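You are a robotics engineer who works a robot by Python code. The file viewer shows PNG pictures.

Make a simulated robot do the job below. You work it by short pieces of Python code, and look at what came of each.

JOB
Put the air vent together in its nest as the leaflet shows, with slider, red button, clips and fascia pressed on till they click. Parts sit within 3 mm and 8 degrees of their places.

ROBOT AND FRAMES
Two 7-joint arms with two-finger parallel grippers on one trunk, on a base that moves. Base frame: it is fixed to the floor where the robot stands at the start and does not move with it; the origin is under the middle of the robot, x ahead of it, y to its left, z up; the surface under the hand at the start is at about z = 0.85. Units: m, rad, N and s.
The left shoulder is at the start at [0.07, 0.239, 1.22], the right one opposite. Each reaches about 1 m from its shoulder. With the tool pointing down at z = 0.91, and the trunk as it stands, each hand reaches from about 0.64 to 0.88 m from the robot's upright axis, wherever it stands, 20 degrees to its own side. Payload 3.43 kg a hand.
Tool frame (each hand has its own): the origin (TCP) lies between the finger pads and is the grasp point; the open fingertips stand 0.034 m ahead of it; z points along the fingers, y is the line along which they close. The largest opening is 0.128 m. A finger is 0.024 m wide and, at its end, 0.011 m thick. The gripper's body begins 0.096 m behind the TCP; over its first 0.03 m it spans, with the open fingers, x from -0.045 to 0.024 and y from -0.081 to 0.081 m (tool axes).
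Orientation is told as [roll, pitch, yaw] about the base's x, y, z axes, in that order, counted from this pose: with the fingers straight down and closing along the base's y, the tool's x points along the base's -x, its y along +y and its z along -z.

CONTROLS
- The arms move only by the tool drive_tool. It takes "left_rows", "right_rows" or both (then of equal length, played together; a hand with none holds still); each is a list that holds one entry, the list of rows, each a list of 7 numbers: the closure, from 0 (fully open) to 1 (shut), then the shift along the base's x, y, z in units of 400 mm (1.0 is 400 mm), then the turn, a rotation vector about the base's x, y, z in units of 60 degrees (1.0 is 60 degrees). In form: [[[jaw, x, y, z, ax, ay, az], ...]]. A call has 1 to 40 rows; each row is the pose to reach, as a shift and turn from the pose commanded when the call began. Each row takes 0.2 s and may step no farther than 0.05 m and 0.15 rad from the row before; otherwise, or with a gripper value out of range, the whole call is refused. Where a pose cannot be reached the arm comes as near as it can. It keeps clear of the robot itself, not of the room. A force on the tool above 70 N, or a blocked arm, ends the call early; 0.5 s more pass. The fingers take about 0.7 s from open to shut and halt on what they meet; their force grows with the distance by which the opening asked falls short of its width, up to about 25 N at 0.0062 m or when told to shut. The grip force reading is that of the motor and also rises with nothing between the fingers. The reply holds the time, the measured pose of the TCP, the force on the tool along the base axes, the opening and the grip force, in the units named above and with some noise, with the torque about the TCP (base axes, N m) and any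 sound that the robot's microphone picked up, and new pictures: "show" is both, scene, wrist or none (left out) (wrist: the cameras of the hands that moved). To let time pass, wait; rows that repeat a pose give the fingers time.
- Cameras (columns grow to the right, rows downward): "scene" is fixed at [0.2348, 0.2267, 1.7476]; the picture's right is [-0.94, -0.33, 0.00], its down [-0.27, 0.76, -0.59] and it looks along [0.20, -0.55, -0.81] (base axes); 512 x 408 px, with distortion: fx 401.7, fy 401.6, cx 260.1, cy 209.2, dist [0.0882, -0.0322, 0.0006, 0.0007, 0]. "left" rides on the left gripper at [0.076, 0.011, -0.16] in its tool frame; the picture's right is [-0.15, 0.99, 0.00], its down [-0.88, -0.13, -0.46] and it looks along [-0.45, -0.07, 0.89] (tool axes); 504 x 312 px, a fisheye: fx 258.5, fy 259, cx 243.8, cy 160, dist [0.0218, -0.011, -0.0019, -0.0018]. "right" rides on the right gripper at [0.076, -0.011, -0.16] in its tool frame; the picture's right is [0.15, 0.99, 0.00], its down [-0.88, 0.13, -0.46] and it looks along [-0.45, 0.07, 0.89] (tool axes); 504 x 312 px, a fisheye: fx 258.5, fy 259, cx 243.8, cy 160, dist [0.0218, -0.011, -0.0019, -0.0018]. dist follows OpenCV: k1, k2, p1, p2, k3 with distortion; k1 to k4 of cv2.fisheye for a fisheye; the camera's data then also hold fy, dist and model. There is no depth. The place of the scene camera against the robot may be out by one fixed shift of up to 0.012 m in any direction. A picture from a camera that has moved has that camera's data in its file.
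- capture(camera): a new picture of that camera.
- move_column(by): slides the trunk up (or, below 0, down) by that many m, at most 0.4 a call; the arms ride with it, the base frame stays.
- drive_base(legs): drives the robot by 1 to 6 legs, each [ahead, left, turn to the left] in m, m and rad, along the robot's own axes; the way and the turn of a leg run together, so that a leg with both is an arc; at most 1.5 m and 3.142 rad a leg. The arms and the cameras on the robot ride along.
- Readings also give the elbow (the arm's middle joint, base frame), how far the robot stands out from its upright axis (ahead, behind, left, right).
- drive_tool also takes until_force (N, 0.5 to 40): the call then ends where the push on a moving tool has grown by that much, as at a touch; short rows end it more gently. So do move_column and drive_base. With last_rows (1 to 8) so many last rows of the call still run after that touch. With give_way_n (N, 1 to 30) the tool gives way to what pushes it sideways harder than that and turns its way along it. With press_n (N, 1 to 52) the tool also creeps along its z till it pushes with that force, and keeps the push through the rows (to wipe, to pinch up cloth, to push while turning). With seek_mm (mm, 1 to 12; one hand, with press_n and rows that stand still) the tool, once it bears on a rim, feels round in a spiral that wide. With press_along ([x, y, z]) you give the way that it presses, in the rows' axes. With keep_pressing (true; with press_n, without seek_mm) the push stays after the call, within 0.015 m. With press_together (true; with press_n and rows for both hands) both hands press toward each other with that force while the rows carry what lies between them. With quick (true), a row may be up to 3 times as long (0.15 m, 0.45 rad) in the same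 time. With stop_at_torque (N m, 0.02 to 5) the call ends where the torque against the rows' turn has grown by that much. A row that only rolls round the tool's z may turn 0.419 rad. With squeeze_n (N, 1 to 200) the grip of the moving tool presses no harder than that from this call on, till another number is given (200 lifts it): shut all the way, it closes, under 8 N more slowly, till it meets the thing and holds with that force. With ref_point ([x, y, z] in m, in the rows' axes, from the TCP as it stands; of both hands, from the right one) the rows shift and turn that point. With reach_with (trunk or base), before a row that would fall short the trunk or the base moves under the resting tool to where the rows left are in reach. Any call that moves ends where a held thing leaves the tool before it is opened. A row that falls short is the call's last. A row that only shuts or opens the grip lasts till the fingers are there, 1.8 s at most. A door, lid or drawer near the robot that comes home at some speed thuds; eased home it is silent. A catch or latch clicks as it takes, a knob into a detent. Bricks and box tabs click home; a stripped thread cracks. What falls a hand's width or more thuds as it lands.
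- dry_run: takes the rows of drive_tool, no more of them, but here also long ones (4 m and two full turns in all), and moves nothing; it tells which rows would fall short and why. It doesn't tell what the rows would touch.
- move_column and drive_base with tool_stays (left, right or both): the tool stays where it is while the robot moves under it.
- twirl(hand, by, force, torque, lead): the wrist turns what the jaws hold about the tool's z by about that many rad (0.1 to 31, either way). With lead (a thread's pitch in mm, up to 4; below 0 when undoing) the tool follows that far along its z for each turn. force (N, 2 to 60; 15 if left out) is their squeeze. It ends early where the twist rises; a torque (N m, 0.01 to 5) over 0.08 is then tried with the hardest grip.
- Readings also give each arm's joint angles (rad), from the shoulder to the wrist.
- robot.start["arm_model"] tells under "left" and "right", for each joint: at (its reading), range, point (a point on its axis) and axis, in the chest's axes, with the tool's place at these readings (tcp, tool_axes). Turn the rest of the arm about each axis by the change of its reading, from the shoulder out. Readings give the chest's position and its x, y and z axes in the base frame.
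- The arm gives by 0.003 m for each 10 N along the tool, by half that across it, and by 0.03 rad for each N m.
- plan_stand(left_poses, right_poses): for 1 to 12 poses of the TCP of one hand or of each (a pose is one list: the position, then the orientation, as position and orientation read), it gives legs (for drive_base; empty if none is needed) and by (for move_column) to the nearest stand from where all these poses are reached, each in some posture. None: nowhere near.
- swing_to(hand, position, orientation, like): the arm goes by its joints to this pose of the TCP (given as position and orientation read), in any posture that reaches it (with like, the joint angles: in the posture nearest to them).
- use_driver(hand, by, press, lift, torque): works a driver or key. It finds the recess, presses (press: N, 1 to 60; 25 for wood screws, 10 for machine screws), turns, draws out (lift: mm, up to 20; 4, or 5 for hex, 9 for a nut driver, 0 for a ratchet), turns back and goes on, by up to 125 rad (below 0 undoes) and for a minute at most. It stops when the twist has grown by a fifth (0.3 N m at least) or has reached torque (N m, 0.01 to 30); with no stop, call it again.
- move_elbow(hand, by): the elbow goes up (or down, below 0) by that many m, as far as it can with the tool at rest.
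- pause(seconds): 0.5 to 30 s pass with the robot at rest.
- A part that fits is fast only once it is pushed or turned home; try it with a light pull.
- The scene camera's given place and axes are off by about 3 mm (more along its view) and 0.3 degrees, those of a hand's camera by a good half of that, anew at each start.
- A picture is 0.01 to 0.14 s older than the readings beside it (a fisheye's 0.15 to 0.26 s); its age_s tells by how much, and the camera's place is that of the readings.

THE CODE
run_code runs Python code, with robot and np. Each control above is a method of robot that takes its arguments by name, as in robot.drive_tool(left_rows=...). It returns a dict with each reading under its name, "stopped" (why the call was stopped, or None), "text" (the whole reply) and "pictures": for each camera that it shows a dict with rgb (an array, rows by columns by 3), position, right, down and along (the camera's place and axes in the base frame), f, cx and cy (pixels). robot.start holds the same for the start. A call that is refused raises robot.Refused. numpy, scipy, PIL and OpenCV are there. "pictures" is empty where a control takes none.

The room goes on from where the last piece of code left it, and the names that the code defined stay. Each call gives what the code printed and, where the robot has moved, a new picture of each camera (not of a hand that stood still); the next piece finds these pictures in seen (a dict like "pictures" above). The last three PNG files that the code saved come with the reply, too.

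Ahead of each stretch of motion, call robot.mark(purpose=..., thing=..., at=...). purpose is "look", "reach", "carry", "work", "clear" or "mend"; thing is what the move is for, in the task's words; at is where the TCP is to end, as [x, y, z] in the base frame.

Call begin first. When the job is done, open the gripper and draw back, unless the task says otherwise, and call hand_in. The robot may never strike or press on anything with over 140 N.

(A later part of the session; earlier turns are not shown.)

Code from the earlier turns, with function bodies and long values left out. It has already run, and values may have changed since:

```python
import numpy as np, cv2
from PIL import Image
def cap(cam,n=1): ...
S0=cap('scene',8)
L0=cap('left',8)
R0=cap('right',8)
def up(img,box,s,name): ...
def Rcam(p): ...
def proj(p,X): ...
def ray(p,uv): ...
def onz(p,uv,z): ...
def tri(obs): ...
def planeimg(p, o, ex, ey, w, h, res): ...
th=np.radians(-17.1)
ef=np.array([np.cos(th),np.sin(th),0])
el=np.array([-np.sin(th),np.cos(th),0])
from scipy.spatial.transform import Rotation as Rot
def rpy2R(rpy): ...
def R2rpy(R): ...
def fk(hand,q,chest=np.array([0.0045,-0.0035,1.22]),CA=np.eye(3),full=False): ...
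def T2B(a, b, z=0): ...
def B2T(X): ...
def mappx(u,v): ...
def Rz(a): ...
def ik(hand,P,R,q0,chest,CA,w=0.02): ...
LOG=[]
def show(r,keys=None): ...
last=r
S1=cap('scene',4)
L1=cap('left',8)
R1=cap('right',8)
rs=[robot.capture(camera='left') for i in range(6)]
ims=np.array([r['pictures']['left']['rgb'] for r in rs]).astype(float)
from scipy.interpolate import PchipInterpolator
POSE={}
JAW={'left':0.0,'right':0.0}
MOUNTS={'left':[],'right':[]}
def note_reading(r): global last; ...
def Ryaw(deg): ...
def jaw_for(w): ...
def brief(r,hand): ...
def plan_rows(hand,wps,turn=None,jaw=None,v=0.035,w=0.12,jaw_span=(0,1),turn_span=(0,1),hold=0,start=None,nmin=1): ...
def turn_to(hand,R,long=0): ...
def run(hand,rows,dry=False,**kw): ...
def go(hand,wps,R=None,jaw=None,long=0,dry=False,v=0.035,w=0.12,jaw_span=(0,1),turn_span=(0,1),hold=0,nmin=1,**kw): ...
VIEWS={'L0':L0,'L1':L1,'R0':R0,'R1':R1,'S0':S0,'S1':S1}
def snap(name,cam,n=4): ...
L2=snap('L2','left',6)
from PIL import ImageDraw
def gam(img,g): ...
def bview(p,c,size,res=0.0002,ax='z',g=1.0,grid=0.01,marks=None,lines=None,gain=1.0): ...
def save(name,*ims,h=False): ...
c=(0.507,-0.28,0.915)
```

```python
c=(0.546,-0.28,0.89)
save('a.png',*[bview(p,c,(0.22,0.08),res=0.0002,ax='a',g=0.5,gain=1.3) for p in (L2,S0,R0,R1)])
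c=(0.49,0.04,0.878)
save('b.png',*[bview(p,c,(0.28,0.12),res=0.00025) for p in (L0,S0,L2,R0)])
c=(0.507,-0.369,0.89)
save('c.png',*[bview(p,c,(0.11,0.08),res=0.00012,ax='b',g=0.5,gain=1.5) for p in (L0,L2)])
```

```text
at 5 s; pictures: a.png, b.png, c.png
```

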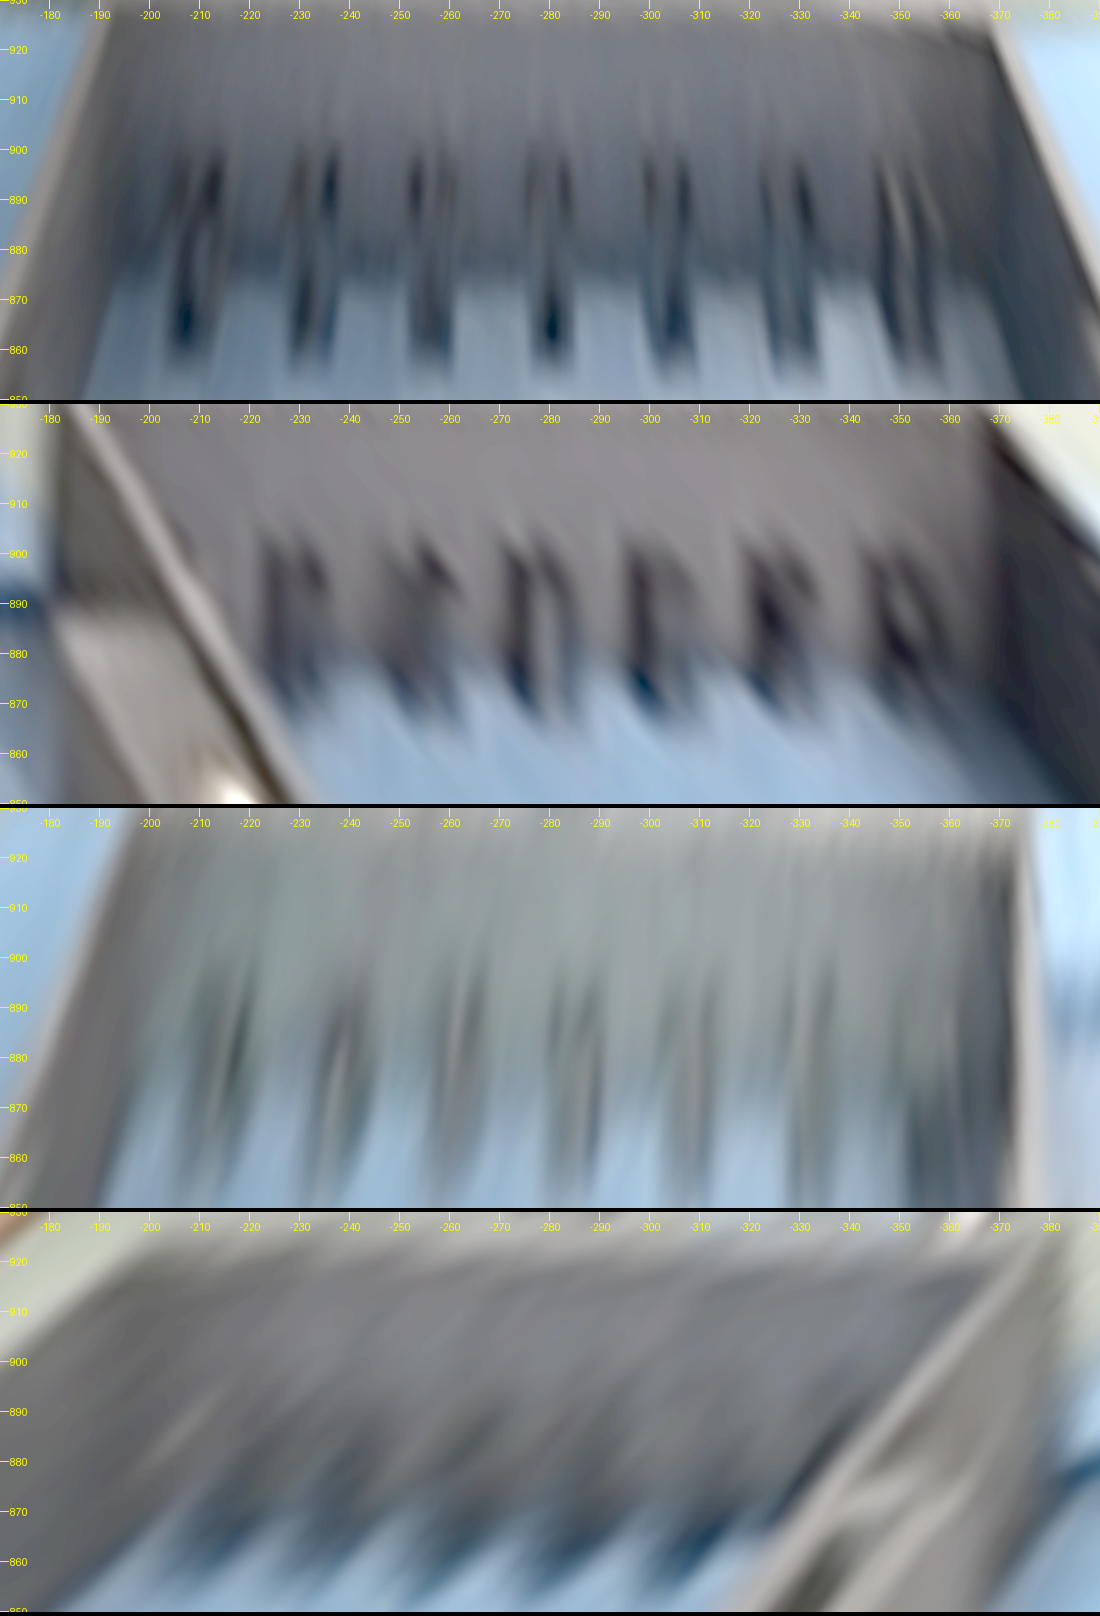

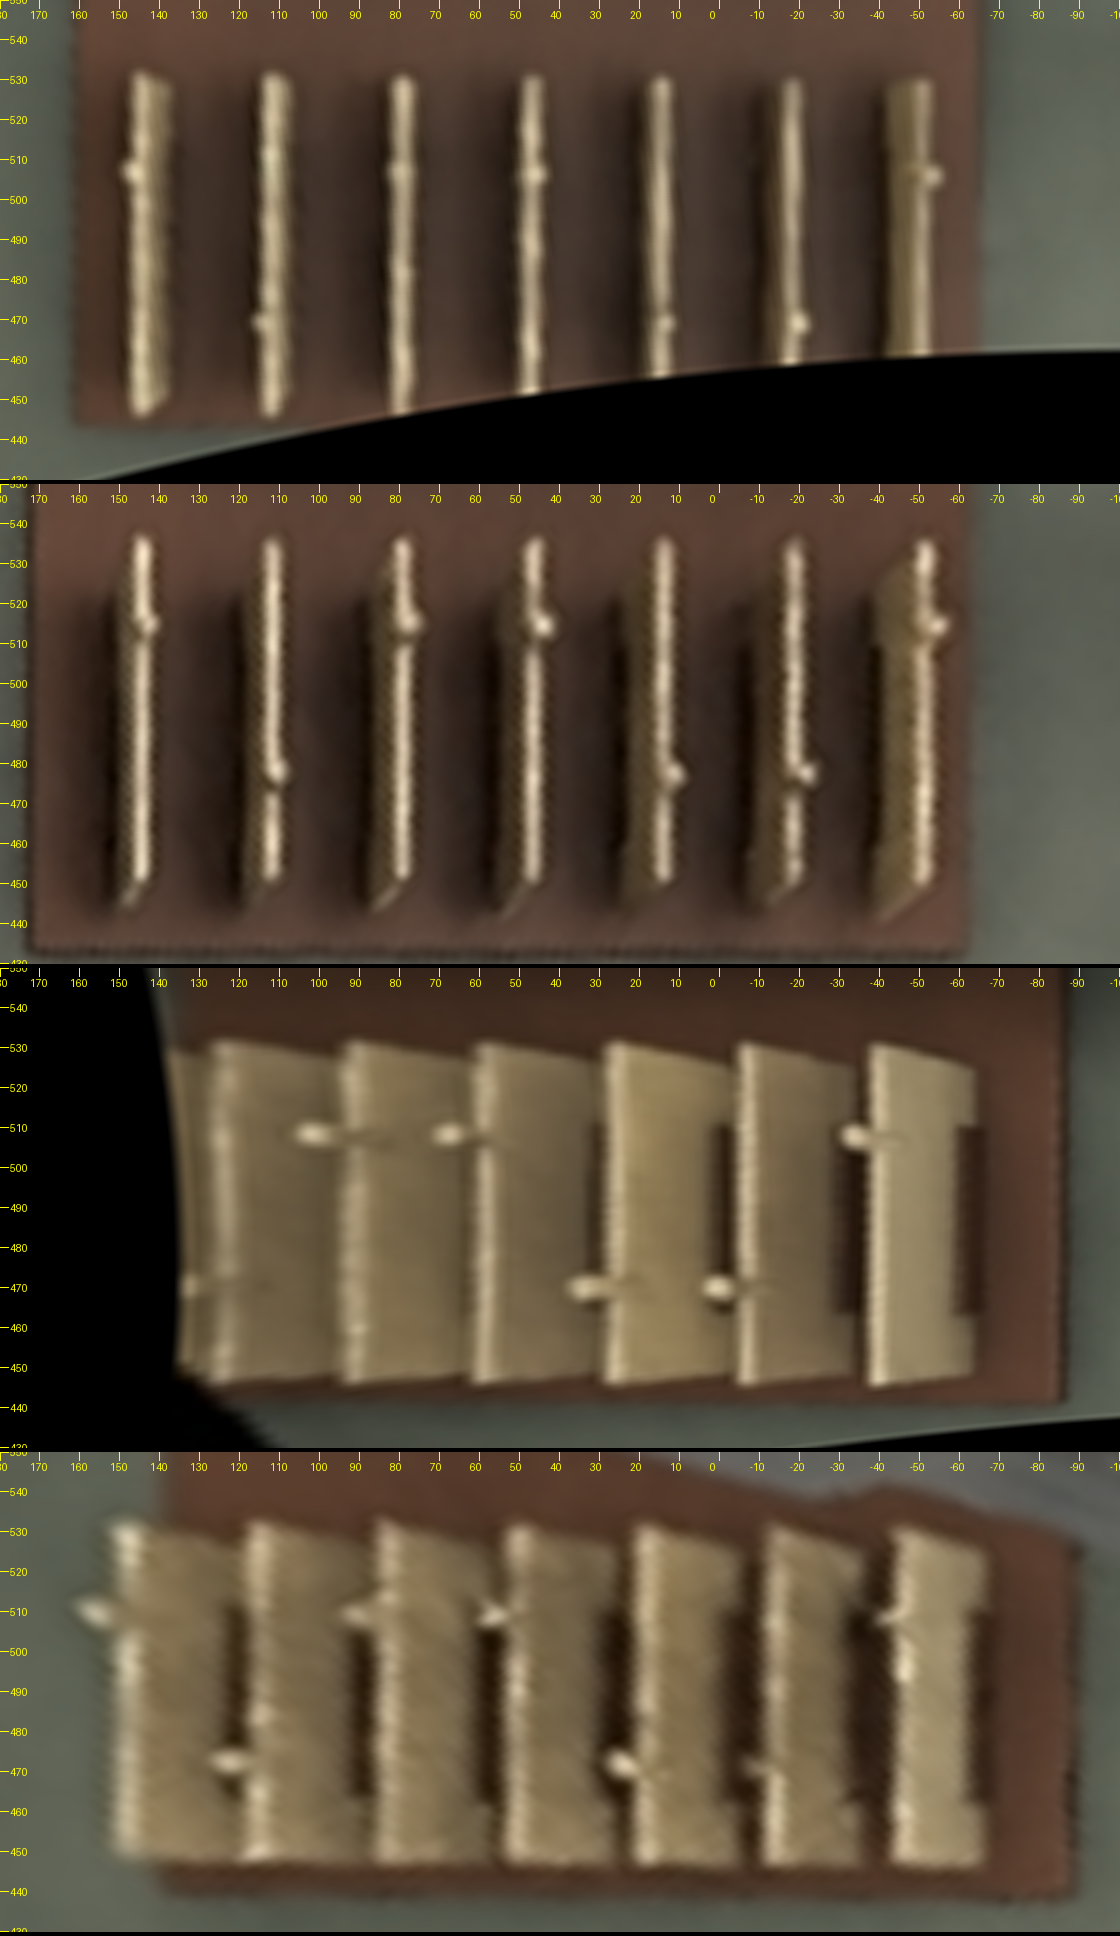

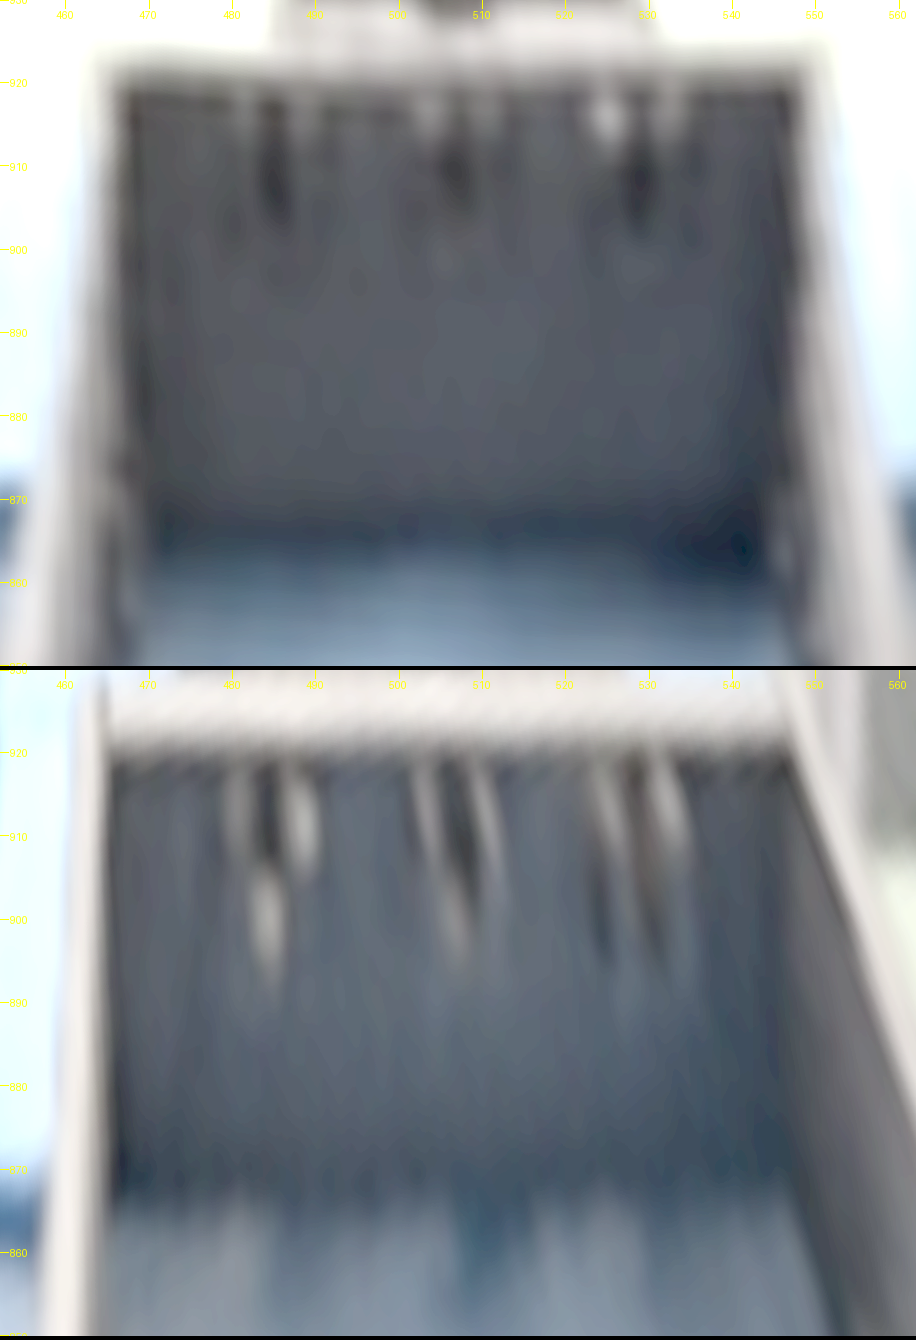

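```python
robot.mark(purpose='reach',thing='first vane',at=list(T2B(0.4875,-0.049,0.955)))
go('left',[(0.515,-0.15,0.99),(0.4875,-0.049,0.955)],R=Ryaw(0),jaw=jaw_for(0.014),jaw_span=(0,0.8))
L3=snap('L3','left',6)
up(L3['rgb'],(0,0,504,230),3.5,'a.png')
for t_,R_ in MOUNTS['left']: print(t_.round(4),Rot.from_matrix(R_).as_euler('zxz',degrees=True).round(2))
```

```text
t=6.5 left bench=[ 0.4859 -0.048   0.9541] rp=[0.001 0.002] yaw=0.08 F=[-0.1 -0.6 -1.7] M=[ 0.   -0.04  0.03] w=0.0144 g=0.1 stop=None
   > left joints allow a turn about the tool's z of: [1.222, -4.712]
[ 0.0783  0.0122 -0.1608] [179.82  27.01 -81.45]
[ 0.0771  0.011  -0.1585] [-179.76   27.11  -81.7 ]
[ 0.0777  0.0118 -0.1591] [-179.97   27.17  -81.53]
[ 0.0739  0.0116 -0.1601] [-179.96   27.13  -81.59]
at 7 s; pictures: scene, left, a.png
```

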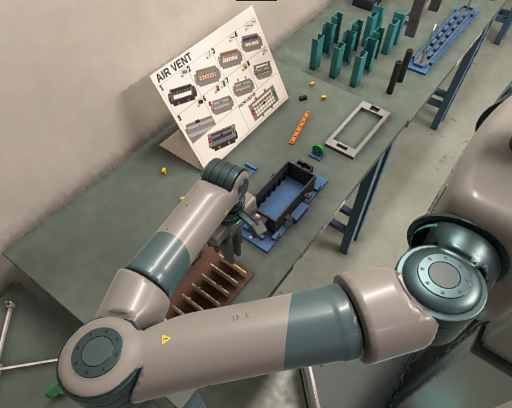

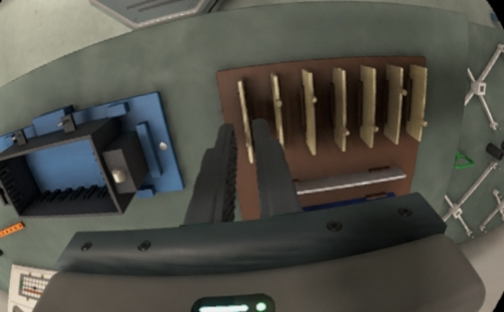

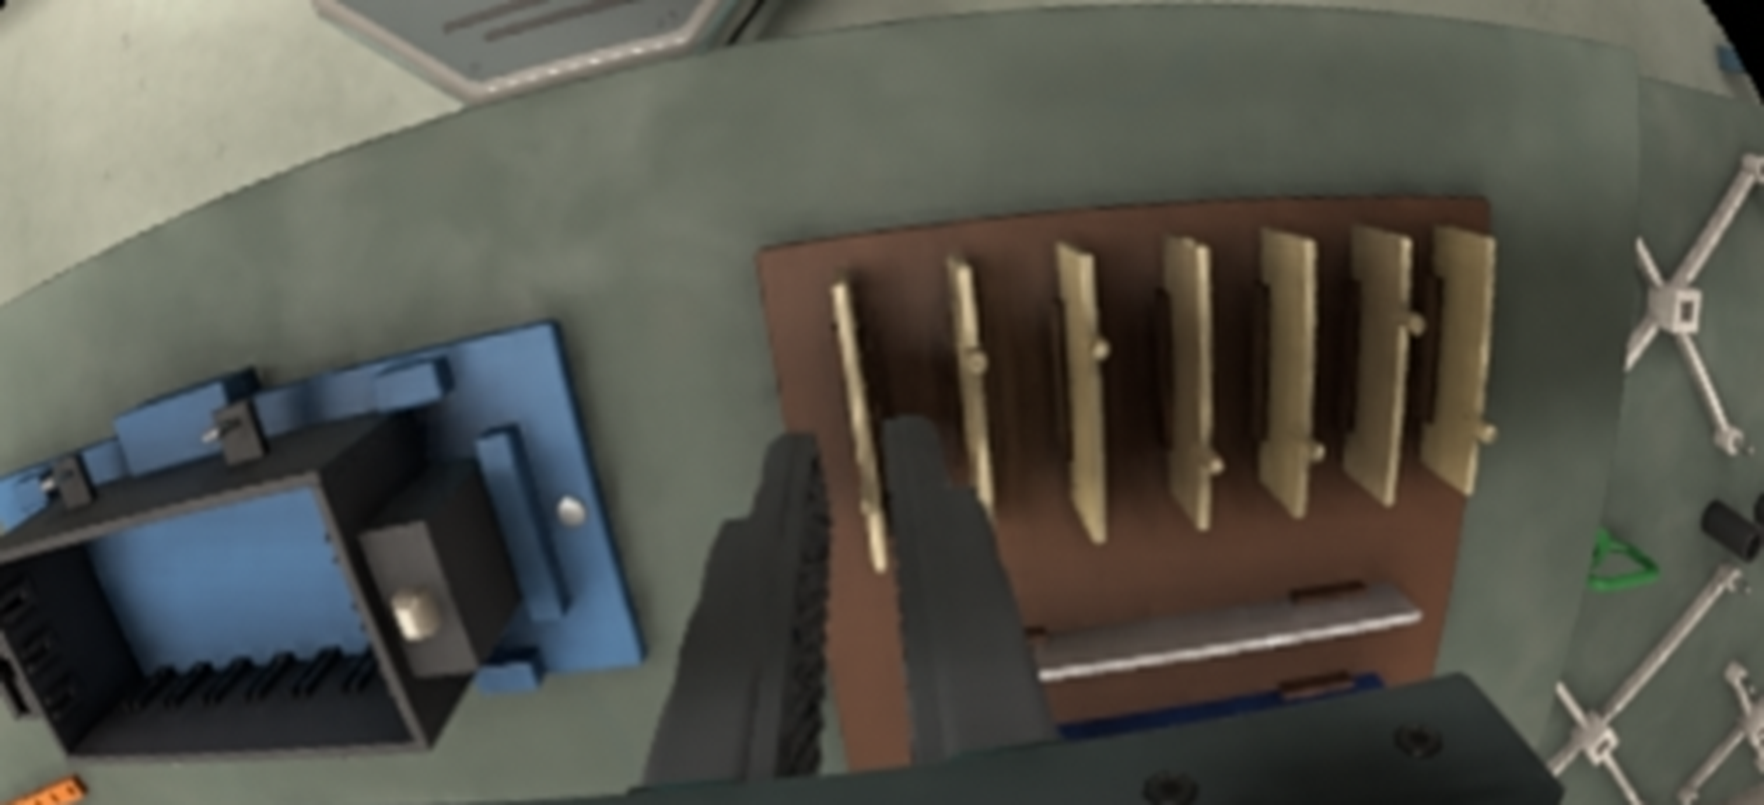

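```python
from scipy.ndimage import map_coordinates, gaussian_filter
RB=np.array([ef,el,[0,0,1.]])   # base->bench
for k,v in VIEWS.items():
    v.setdefault('cam',{'L':'left','R':'right','S':'scene'}[k[0]]); v.pop('ims',None)
    if v['cam']!='scene': v.setdefault('width',0.1278)
# nominal mounts (tool frame)
def nommount(hand):
    s=1 if hand=='left' else -1
    R=Rot.from_euler('zxz',[180,27.1,-90+8.45*s],degrees=True).as_matrix()
    return np.array([0.0763,0.0113*s,-0.1597]),R
print(nommount('left')[1].T.round(3),nommount('right')[1].T.round(3))
def toolpose(p):
    t,R=nommount(p['cam']); Rt=Rcam(p).T@R.T
    return p['position']-Rt@t,Rt
for k in ('L0','L1','L2','L3','R0','R1'):
    P_,R_=toolpose(VIEWS[k]); print(k,B2T(P_).round(4),(R2rpy(R_)-[0,0,th]).round(4))
CAL={'left':np.zeros(6),'right':np.zeros(6),'scene':np.zeros(6)}
def corr(p,cal=None,dv=None):
    c=CAL[p['cam']] if cal is None else cal
    if dv is not None: c=c+dv
    R=Rcam(p).T
    q=dict(p); q['position']=p['position']+R@c[:3]
    R2=R@Rot.from_rotvec(c[3:]).as_matrix(); q['right'],q['down'],q['along']=R2.T
    return q
def V(k): return corr(VIEWS[k])
c=(0.49,0.04,0.8885)
save('a.png',*[bview(V(k),c,(0.28,0.12),res=0.0002) for k in ('L0','L3','L2')])
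c=(0.507,-0.28,0.921)
save('b.png',*[bview(V(k),c,(0.28,0.13),res=0.0002,g=0.6) for k in ('L0','L3','L2')])
c=(0.55,-0.15,0.856)
save('c.png',*[bview(V(k),c,(0.7,0.3),res=0.0005,g=0.8,grid=0.02) for k in ('L0','L3','L2')])
```

```text
[[-0.147  0.989  0.   ]
 [-0.881 -0.131 -0.456]
 [-0.451 -0.067  0.89 ]] [[ 0.147  0.989 -0.   ]
 [-0.881  0.131 -0.456]
 [-0.451  0.067  0.89 ]]
L0 [0.5873 0.0757 1.1447] [0.0019 0.0008 0.2995]
L1 [ 0.6265 -0.3761  1.1443] [-0.0002  0.0016  0.0015]
L2 [ 0.5485 -0.2818  1.0001] [0.001  0.0007 0.0007]
L3 [ 0.4884 -0.0477  0.9546] [0.0012 0.0014 0.0015]
R0 [ 0.5001 -0.3346  1.2117] [ 0.003  -0.      0.2979]
R1 [ 0.4226 -0.7441  1.2137] [0.0001 0.0019 0.0007]
at 7 s; pictures: a.png, b.png, c.png
```

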